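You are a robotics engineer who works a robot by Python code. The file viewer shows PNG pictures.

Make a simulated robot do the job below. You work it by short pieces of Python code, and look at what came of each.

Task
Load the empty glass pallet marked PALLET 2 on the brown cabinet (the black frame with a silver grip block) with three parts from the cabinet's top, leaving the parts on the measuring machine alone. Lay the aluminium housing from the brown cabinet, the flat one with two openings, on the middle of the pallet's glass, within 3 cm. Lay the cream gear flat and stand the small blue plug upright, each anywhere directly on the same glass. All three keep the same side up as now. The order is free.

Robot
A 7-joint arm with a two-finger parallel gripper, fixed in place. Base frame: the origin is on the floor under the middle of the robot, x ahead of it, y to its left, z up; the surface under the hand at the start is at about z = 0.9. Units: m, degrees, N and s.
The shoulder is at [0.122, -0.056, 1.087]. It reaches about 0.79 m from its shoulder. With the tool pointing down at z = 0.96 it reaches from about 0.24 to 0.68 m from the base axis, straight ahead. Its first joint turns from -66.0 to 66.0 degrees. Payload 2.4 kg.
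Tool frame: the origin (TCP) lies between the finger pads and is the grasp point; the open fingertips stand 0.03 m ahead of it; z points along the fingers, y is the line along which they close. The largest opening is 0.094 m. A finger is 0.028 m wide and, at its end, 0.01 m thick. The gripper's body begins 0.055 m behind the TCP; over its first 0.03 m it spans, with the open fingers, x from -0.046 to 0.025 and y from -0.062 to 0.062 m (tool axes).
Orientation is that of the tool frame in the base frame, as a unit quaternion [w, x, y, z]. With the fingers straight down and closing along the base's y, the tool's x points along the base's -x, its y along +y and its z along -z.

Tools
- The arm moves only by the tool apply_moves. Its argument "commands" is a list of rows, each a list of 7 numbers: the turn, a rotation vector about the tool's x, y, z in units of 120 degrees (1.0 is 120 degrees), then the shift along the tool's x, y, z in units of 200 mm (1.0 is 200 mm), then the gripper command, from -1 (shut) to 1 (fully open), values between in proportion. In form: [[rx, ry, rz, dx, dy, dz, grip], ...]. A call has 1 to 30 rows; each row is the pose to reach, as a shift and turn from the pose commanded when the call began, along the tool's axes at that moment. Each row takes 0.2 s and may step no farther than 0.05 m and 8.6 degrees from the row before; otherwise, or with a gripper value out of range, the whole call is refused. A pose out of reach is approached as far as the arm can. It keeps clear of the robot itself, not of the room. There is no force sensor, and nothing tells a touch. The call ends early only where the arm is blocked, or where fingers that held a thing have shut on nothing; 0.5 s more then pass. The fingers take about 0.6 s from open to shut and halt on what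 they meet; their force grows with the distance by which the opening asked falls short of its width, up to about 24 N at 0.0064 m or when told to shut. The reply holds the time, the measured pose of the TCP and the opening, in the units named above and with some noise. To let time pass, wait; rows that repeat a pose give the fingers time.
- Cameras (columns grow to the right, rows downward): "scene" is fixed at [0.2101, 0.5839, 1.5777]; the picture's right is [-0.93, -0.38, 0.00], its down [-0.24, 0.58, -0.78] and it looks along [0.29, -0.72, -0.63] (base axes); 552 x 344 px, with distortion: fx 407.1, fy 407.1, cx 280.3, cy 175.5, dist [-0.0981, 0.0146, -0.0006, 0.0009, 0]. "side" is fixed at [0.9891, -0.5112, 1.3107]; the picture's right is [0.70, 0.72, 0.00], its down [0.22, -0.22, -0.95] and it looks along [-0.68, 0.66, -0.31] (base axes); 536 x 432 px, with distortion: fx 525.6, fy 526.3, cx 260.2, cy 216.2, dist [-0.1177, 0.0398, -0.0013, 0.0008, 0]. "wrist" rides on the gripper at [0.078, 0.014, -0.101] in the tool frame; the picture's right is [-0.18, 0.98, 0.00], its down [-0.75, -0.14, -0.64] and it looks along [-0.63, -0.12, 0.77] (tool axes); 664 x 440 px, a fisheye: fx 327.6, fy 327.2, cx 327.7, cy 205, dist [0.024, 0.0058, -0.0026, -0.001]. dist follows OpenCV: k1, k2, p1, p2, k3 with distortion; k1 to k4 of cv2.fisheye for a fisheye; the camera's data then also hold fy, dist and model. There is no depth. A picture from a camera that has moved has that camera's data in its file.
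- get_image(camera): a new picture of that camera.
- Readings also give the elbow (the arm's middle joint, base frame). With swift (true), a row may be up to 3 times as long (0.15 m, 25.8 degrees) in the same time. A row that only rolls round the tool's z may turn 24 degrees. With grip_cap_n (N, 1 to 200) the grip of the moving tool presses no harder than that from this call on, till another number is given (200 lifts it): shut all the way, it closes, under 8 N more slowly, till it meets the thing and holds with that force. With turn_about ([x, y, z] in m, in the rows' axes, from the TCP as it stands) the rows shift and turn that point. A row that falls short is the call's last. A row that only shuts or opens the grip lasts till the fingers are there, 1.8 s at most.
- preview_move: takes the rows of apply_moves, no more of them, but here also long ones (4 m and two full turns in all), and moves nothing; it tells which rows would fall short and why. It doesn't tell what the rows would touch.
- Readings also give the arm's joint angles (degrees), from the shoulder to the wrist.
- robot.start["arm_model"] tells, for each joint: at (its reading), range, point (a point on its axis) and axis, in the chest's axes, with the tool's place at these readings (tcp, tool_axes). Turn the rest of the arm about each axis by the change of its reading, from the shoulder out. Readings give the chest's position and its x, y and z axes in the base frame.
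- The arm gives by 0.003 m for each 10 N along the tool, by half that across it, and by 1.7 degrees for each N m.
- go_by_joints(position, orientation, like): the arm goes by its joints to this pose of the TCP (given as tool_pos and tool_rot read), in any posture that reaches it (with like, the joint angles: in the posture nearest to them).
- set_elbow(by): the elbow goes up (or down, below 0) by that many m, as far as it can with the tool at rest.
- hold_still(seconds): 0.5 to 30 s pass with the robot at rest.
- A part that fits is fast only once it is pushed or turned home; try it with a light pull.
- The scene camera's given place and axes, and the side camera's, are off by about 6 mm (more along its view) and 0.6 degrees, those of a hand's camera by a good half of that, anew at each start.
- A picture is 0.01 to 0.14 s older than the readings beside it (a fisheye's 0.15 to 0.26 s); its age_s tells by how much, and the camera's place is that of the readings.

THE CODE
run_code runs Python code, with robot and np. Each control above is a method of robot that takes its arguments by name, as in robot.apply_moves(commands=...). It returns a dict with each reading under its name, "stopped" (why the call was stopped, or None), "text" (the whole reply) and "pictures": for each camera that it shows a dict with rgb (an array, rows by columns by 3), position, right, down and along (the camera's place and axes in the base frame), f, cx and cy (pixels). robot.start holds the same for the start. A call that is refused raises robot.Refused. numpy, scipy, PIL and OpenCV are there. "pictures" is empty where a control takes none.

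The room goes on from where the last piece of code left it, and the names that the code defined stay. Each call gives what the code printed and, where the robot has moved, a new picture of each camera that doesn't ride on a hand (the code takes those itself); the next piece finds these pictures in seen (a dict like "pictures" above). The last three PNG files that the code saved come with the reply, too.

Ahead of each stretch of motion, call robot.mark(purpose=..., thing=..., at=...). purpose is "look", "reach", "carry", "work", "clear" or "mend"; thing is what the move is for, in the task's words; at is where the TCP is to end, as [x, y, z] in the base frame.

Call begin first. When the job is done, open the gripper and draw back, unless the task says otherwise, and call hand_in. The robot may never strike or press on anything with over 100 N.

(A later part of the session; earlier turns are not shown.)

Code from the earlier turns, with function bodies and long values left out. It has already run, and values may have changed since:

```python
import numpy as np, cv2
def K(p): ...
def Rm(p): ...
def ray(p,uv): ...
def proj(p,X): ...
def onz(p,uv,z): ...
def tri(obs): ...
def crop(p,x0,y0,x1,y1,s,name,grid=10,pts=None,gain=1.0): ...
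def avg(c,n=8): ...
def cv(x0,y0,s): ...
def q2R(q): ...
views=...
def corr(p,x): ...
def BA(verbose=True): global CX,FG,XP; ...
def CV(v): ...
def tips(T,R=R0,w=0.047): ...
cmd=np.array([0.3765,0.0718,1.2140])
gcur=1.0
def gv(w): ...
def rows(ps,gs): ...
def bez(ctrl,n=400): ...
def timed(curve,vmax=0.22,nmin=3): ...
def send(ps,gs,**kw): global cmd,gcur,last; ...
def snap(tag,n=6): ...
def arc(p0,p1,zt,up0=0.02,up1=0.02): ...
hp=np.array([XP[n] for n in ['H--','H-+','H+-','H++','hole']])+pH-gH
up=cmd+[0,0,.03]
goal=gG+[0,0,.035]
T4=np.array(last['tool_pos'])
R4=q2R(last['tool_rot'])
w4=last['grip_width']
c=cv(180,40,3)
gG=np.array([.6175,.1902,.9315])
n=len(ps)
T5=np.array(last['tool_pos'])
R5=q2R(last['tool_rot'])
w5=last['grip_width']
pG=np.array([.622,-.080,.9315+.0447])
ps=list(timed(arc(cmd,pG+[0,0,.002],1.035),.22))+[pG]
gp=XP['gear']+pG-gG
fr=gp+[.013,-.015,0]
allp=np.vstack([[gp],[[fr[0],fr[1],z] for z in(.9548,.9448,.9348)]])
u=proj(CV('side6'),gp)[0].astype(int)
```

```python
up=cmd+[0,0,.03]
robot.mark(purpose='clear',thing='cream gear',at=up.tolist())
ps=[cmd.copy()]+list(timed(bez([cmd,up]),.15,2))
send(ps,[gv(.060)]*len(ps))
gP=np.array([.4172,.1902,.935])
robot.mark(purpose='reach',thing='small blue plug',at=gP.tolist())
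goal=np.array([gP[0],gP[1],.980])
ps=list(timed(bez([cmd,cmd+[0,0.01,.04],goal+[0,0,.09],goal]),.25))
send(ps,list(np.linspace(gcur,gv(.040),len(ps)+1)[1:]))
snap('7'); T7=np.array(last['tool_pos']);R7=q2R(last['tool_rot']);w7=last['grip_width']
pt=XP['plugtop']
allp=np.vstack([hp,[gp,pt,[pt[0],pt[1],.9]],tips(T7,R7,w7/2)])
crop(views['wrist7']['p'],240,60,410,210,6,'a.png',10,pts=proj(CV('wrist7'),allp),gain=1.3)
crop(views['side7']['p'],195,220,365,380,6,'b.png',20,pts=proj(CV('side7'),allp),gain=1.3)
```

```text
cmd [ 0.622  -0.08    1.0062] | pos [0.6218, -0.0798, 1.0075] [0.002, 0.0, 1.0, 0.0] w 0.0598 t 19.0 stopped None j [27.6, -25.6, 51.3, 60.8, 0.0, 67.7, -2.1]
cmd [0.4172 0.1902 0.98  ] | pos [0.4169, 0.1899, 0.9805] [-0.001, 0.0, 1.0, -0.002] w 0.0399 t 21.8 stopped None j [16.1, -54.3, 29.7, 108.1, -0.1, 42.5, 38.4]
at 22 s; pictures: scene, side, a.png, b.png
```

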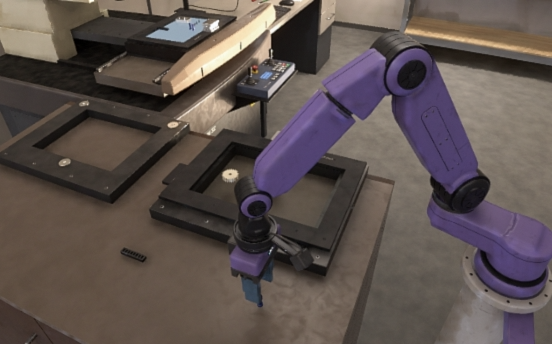

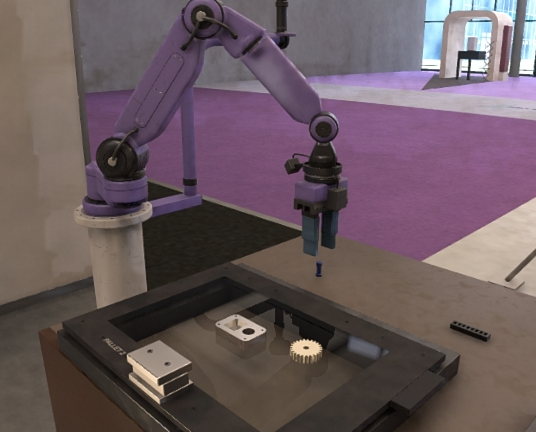

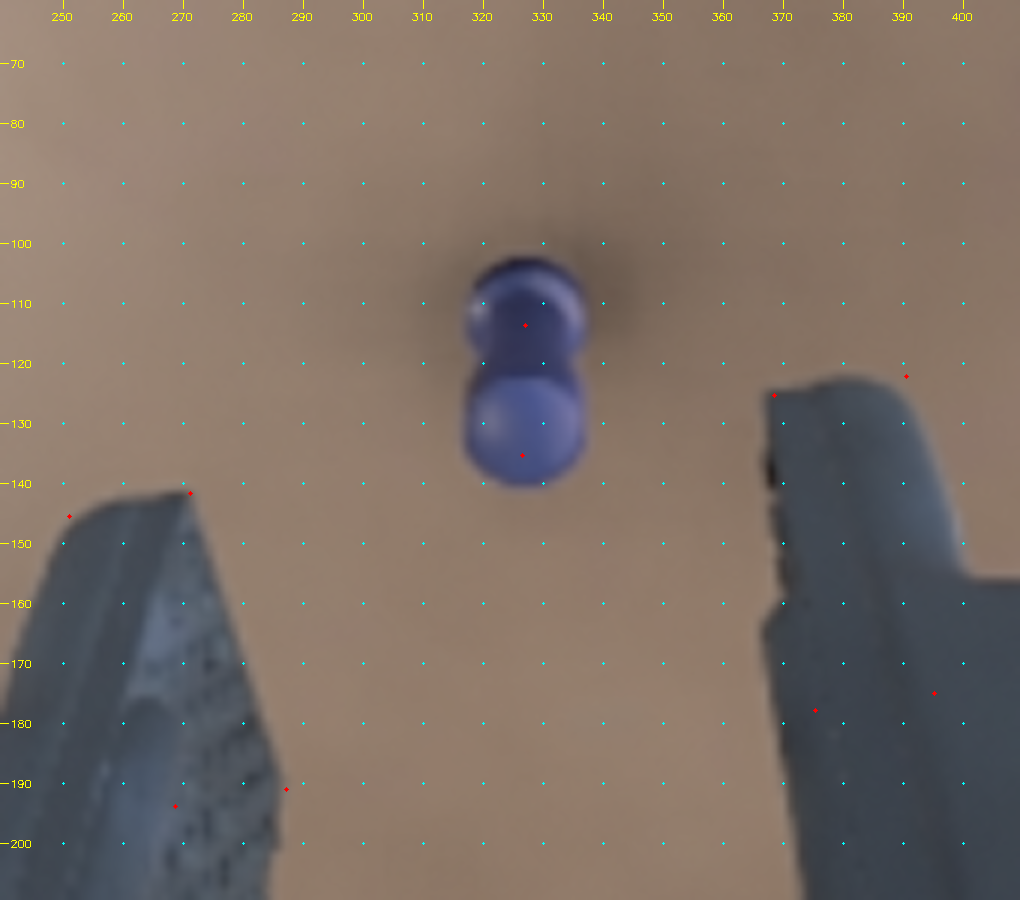

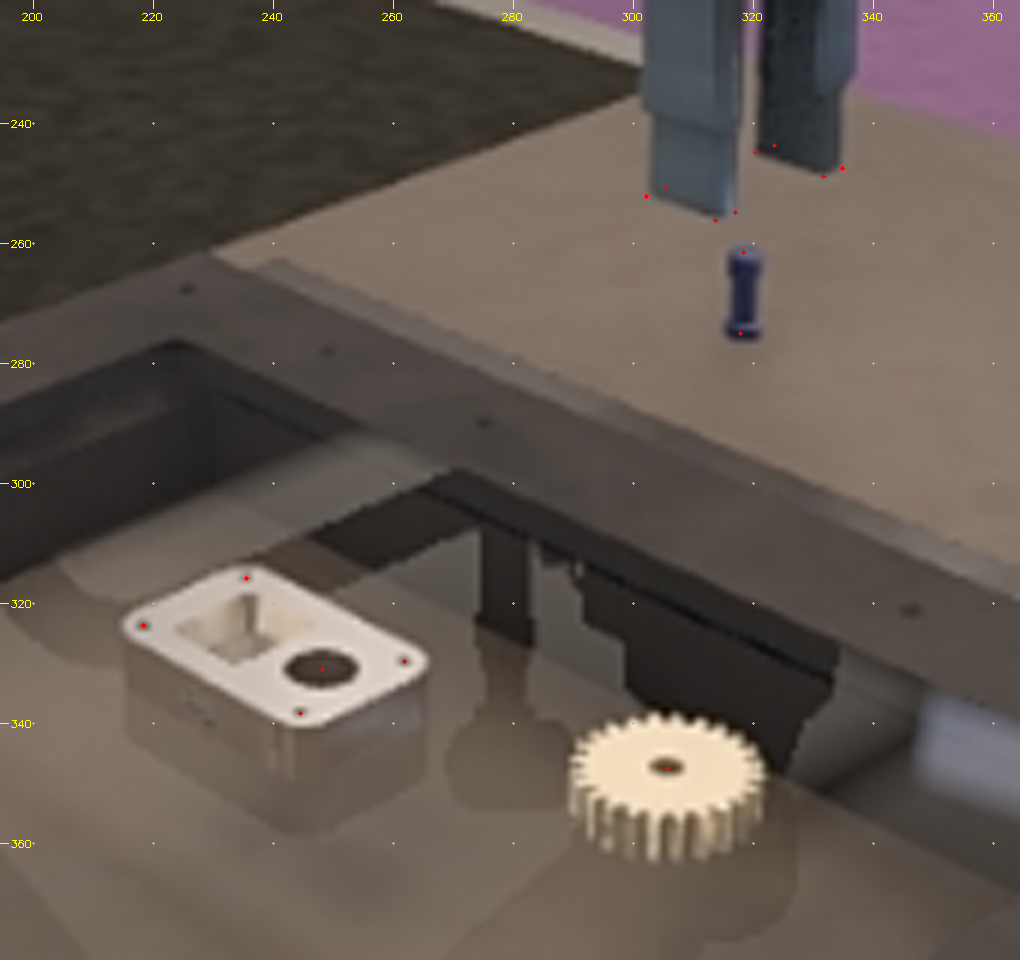

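```python
c=cv(240,60,6); W7=CV('wrist7')
h=onz(W7,c(525,431),.926); bb=onz(W7,c(526,318),.902); print(h,bb)
# finger middle as seen in the same picture
zt=T7[2]-0.03-FG[2]
fm=(onz(W7,c(191,491),zt)+onz(W7,c(764,391),zt))/2; print('finger near-edge middle',fm)
gP=np.array([(h[0]+bb[0])/2,cmd[1]+((h[1]+bb[1])/2-fm[1]),.9400]); print(gP)
assert np.linalg.norm(gP[:2]-cmd[:2])<.003
ps=list(timed(bez([cmd,gP]),.08)); n=len(ps)
send(ps+[gP],[gcur]*n+[-1],grip_cap_n=7)
snap('8'); T8=np.array(last['tool_pos']);R8=q2R(last['tool_rot']);w8=last['grip_width']
crop(views['wrist8']['p'],240,90,410,240,6,'a.png',10,pts=proj(CV('wrist8'),[h,bb]),gain=1.5)
crop(views['side8']['p'],280,220,360,300,10,'b.png',10,gain=1.5)
```

```text
[0.41532061 0.19064834 0.926     ] [0.4152347  0.19051298 0.902     ]
finger near-edge middle [0.40274058 0.18945793 0.95129164]
[0.41527766 0.19132273 0.94      ]
cmd [0.4153 0.1913 0.94  ] | pos [0.4161, 0.1911, 0.94] [-0.001, 0.0, 1.0, -0.002] w 0.01 t 25.3 stopped None j [15.9, -54.4, 35.2, 109.5, -0.1, 35.5, 38.5]
at 25 s; pictures: scene, side, a.png, b.png
```

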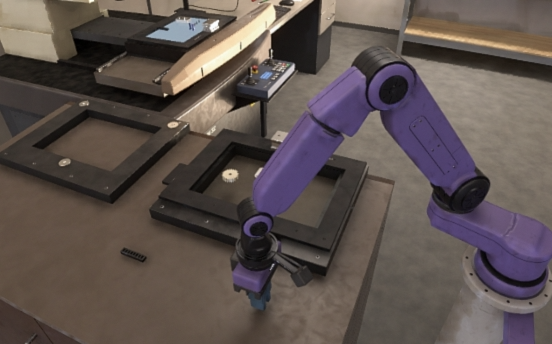

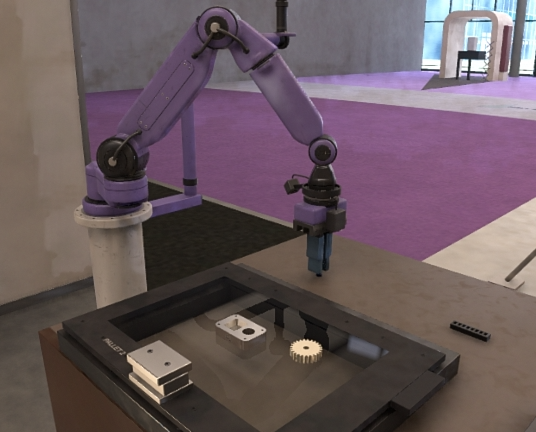

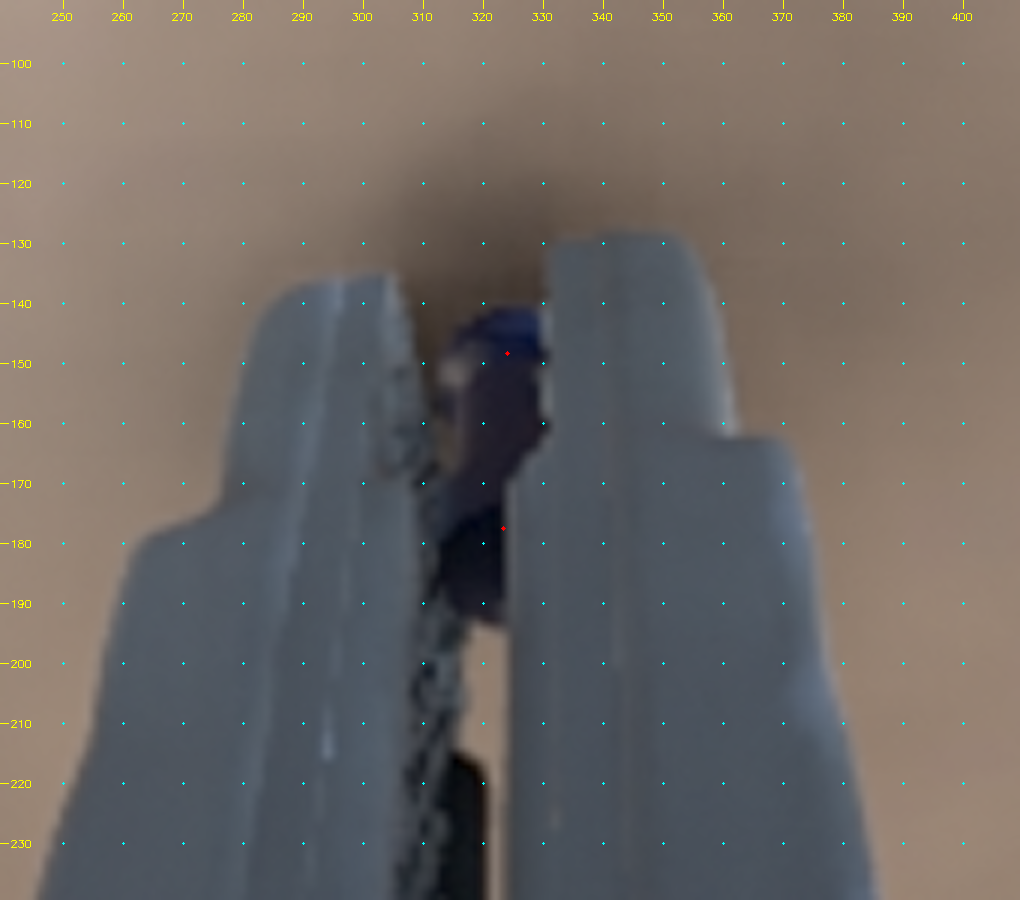

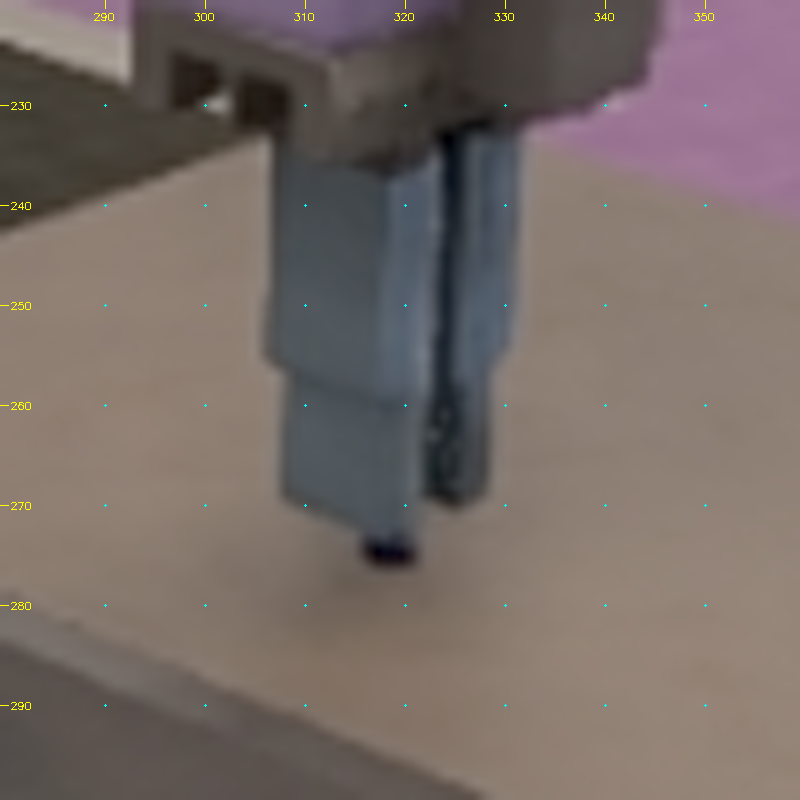

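```python
pP=np.array([.437,-.075,.9400+.0446])
ps=list(timed(arc(cmd,pP+[0,0,.002],1.04),.20))+[pP]
robot.mark(purpose='carry',thing='small blue plug',at=pP.tolist())
send(ps,[-1]*len(ps))
snap('9',10); T9=np.array(last['tool_pos']);R9=q2R(last['tool_rot']);w9=last['grip_width']
print(views['wrist8']['p']['position'],views['wrist9']['p']['position'])
d=pP-gP
crop(views['wrist9']['p'],240,90,410,240,6,'a.png',10,pts=proj(CV('wrist9'),[h+d,bb+d]),gain=1.5)
pb=np.array([pt[0],pt[1],.9])+d
u=proj(CV('side9'),pb)[0].astype(int)
crop(views['side9']['p'],u[0]-35,u[1]-45,u[0]+35,u[1]+30,12,'b.png',10,pts=proj(CV('side9'),pb),gain=1.8)
```

```text
cmd [ 0.437  -0.075   0.9846] | pos [0.4359, -0.0753, 0.9851] [0.0, -0.001, 1.0, -0.001] w 0.01 t 28.5 stopped None j [39.3, -41.0, 24.1, 116.8, -0.1, 39.1, 1.7]
[0.3378 0.2063 1.0416] [ 0.3584 -0.0589  1.0857]
at 29 s; pictures: scene, side, a.png, b.png
```

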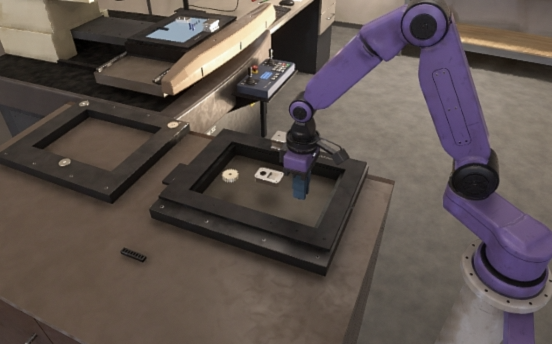

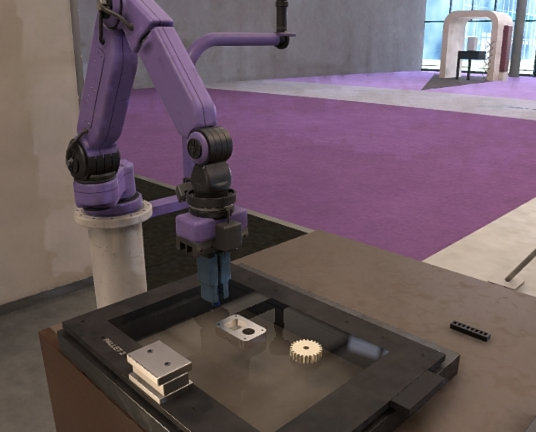

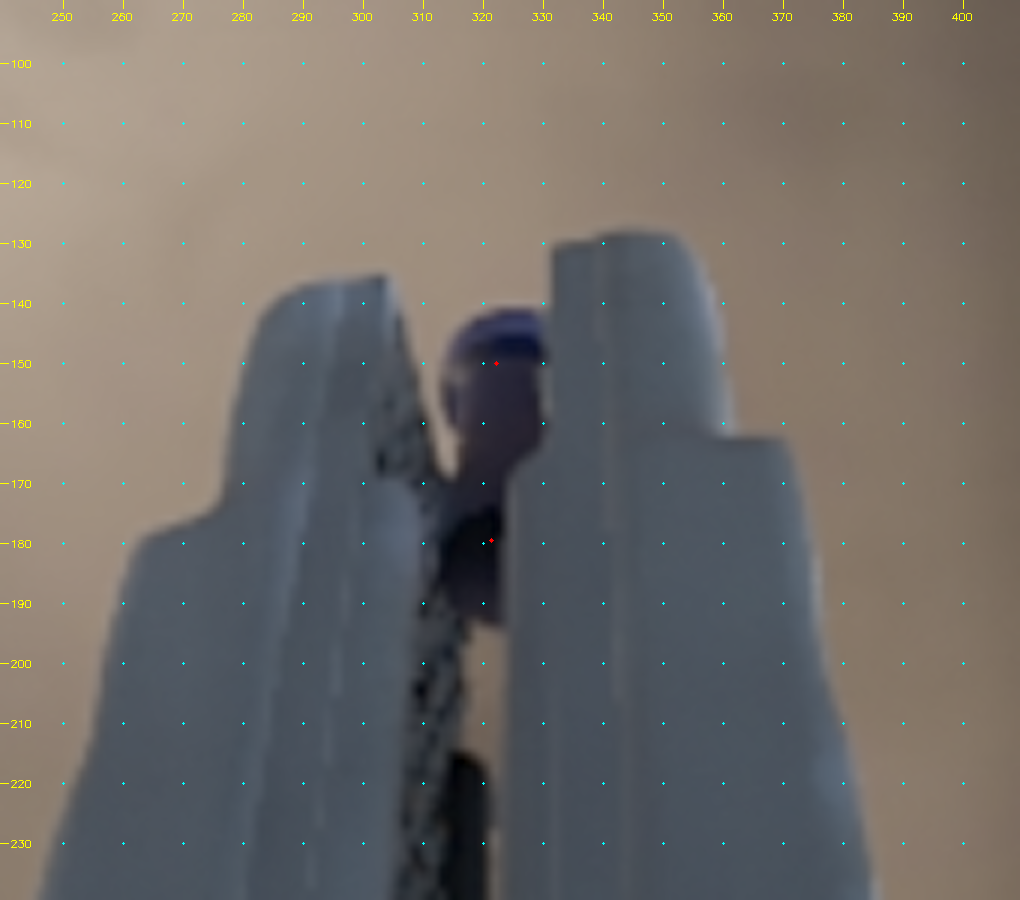

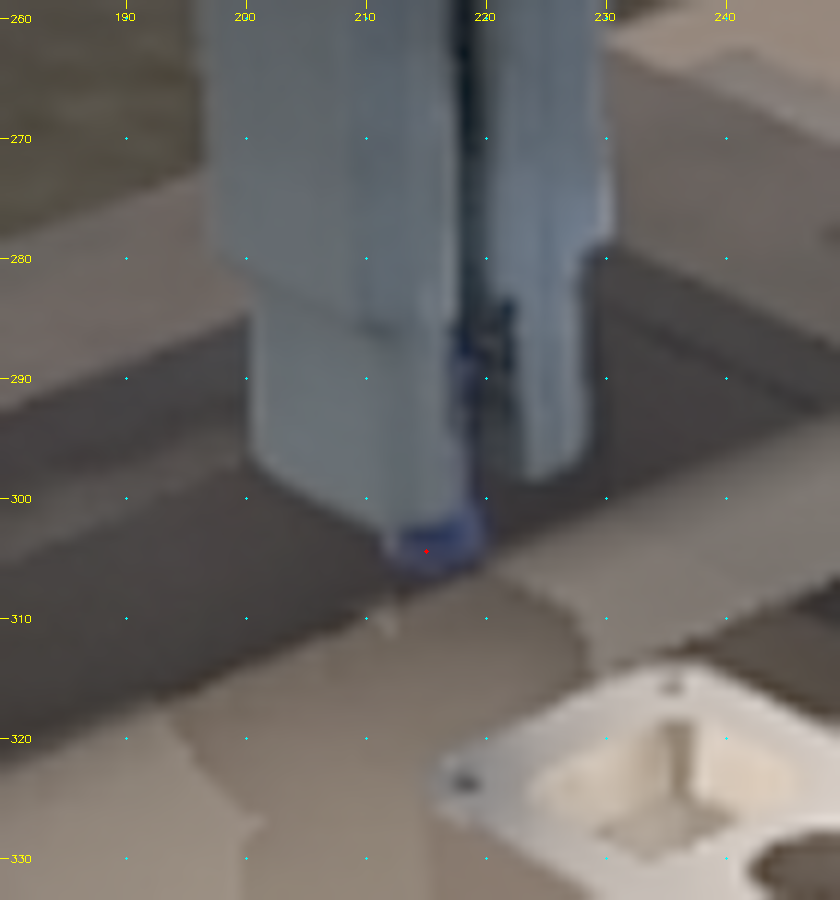

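```python
up=cmd+[0,0,.15]
robot.mark(purpose='clear',thing='small blue plug',at=up.tolist())
rise=list(timed(bez([cmd,up]),.18))
send([cmd.copy(),cmd.copy()]+rise,[gv(.02),gv(.04)]+list(np.linspace(gv(.04),1,len(rise)+1)[1:]))
snap('10',10)
glass=[[x,y,.9448] for x in(.3704,.6922) for y in (-.218,-.0005)]
allp=np.vstack([hp,[gp,pb,pb+[0,0,.0275]],glass])
crop(views['side10']['p'],95,260,400,400,4,'a.png',0,pts=proj(CV('side10'),allp),gain=1.6)
crop(views['scene10']['p'],180,130,355,235,7,'b.png',0,pts=proj(CV('scene10'),allp),gain=1.5)
crop(views['wrist10']['p'],130,0,530,300,3,'c.png',0,pts=proj(CV('wrist10'),allp),gain=1.2)
print('housing centre',hp[:4].mean(0),'glass centre',np.mean(glass,0))
```

```text
cmd [ 0.437  -0.075   1.1346] | pos [0.4377, -0.0747, 1.1369] [-0.001, 0.0, 1.0, -0.003] w 0.0937 t 31.3 stopped None j [39.1, -40.9, 9.1, 101.5, -0.3, 69.5, 1.9]
housing centre [ 0.531      -0.109       0.95853246] glass centre [ 0.5313  -0.10925  0.9448 ]
at 31 s; pictures: scene, side, a.png, b.png, c.png
```

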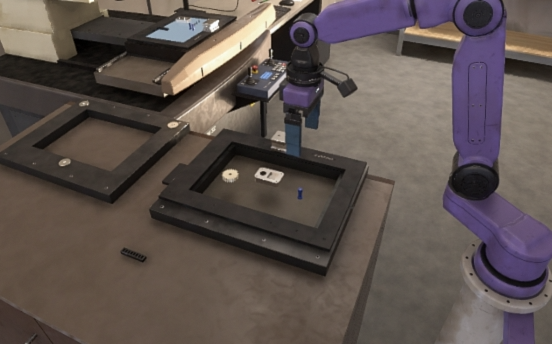

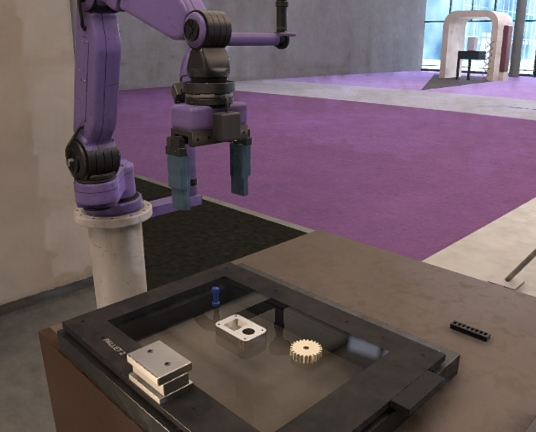

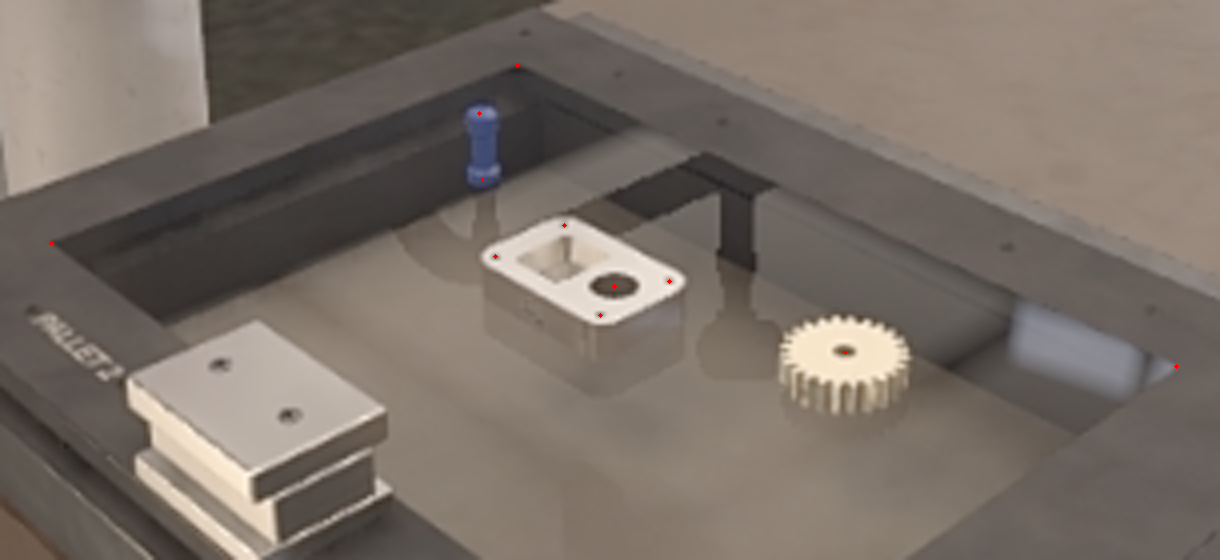

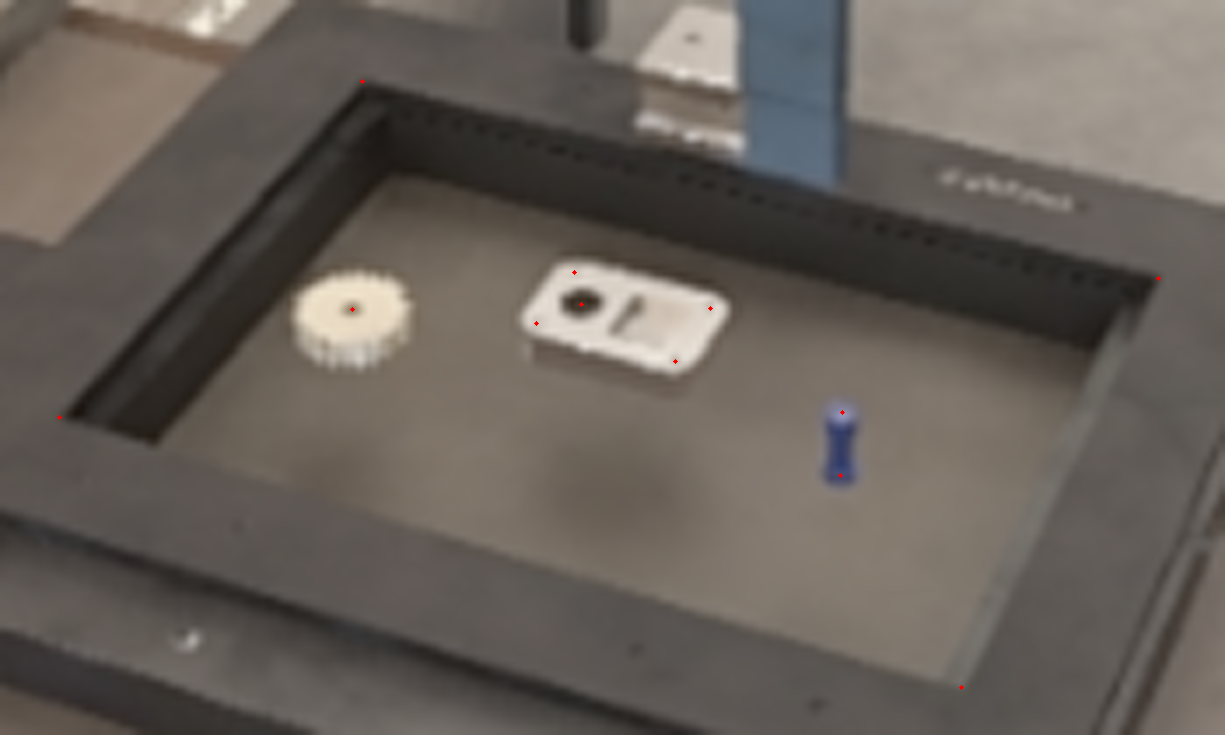

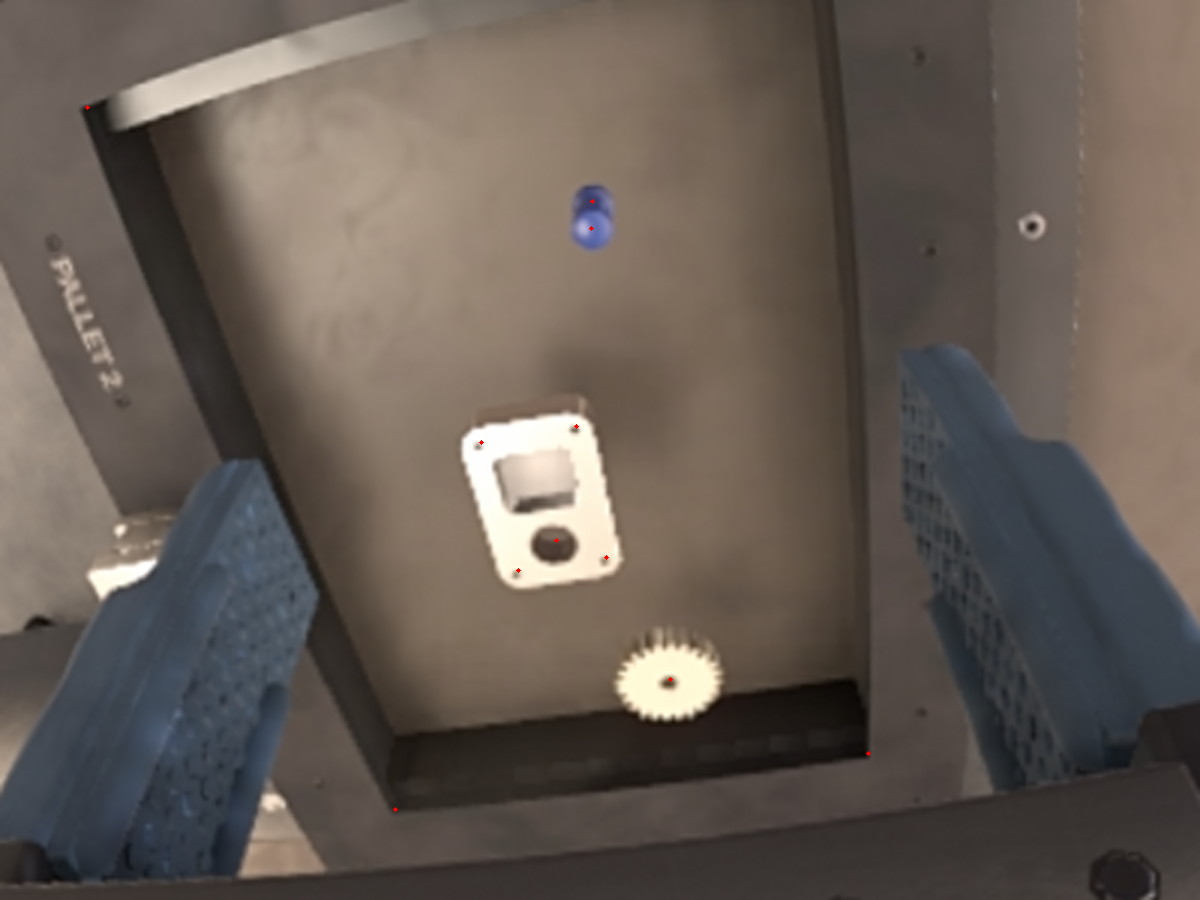

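Request:
hand_in()

```text
Handed in.
```

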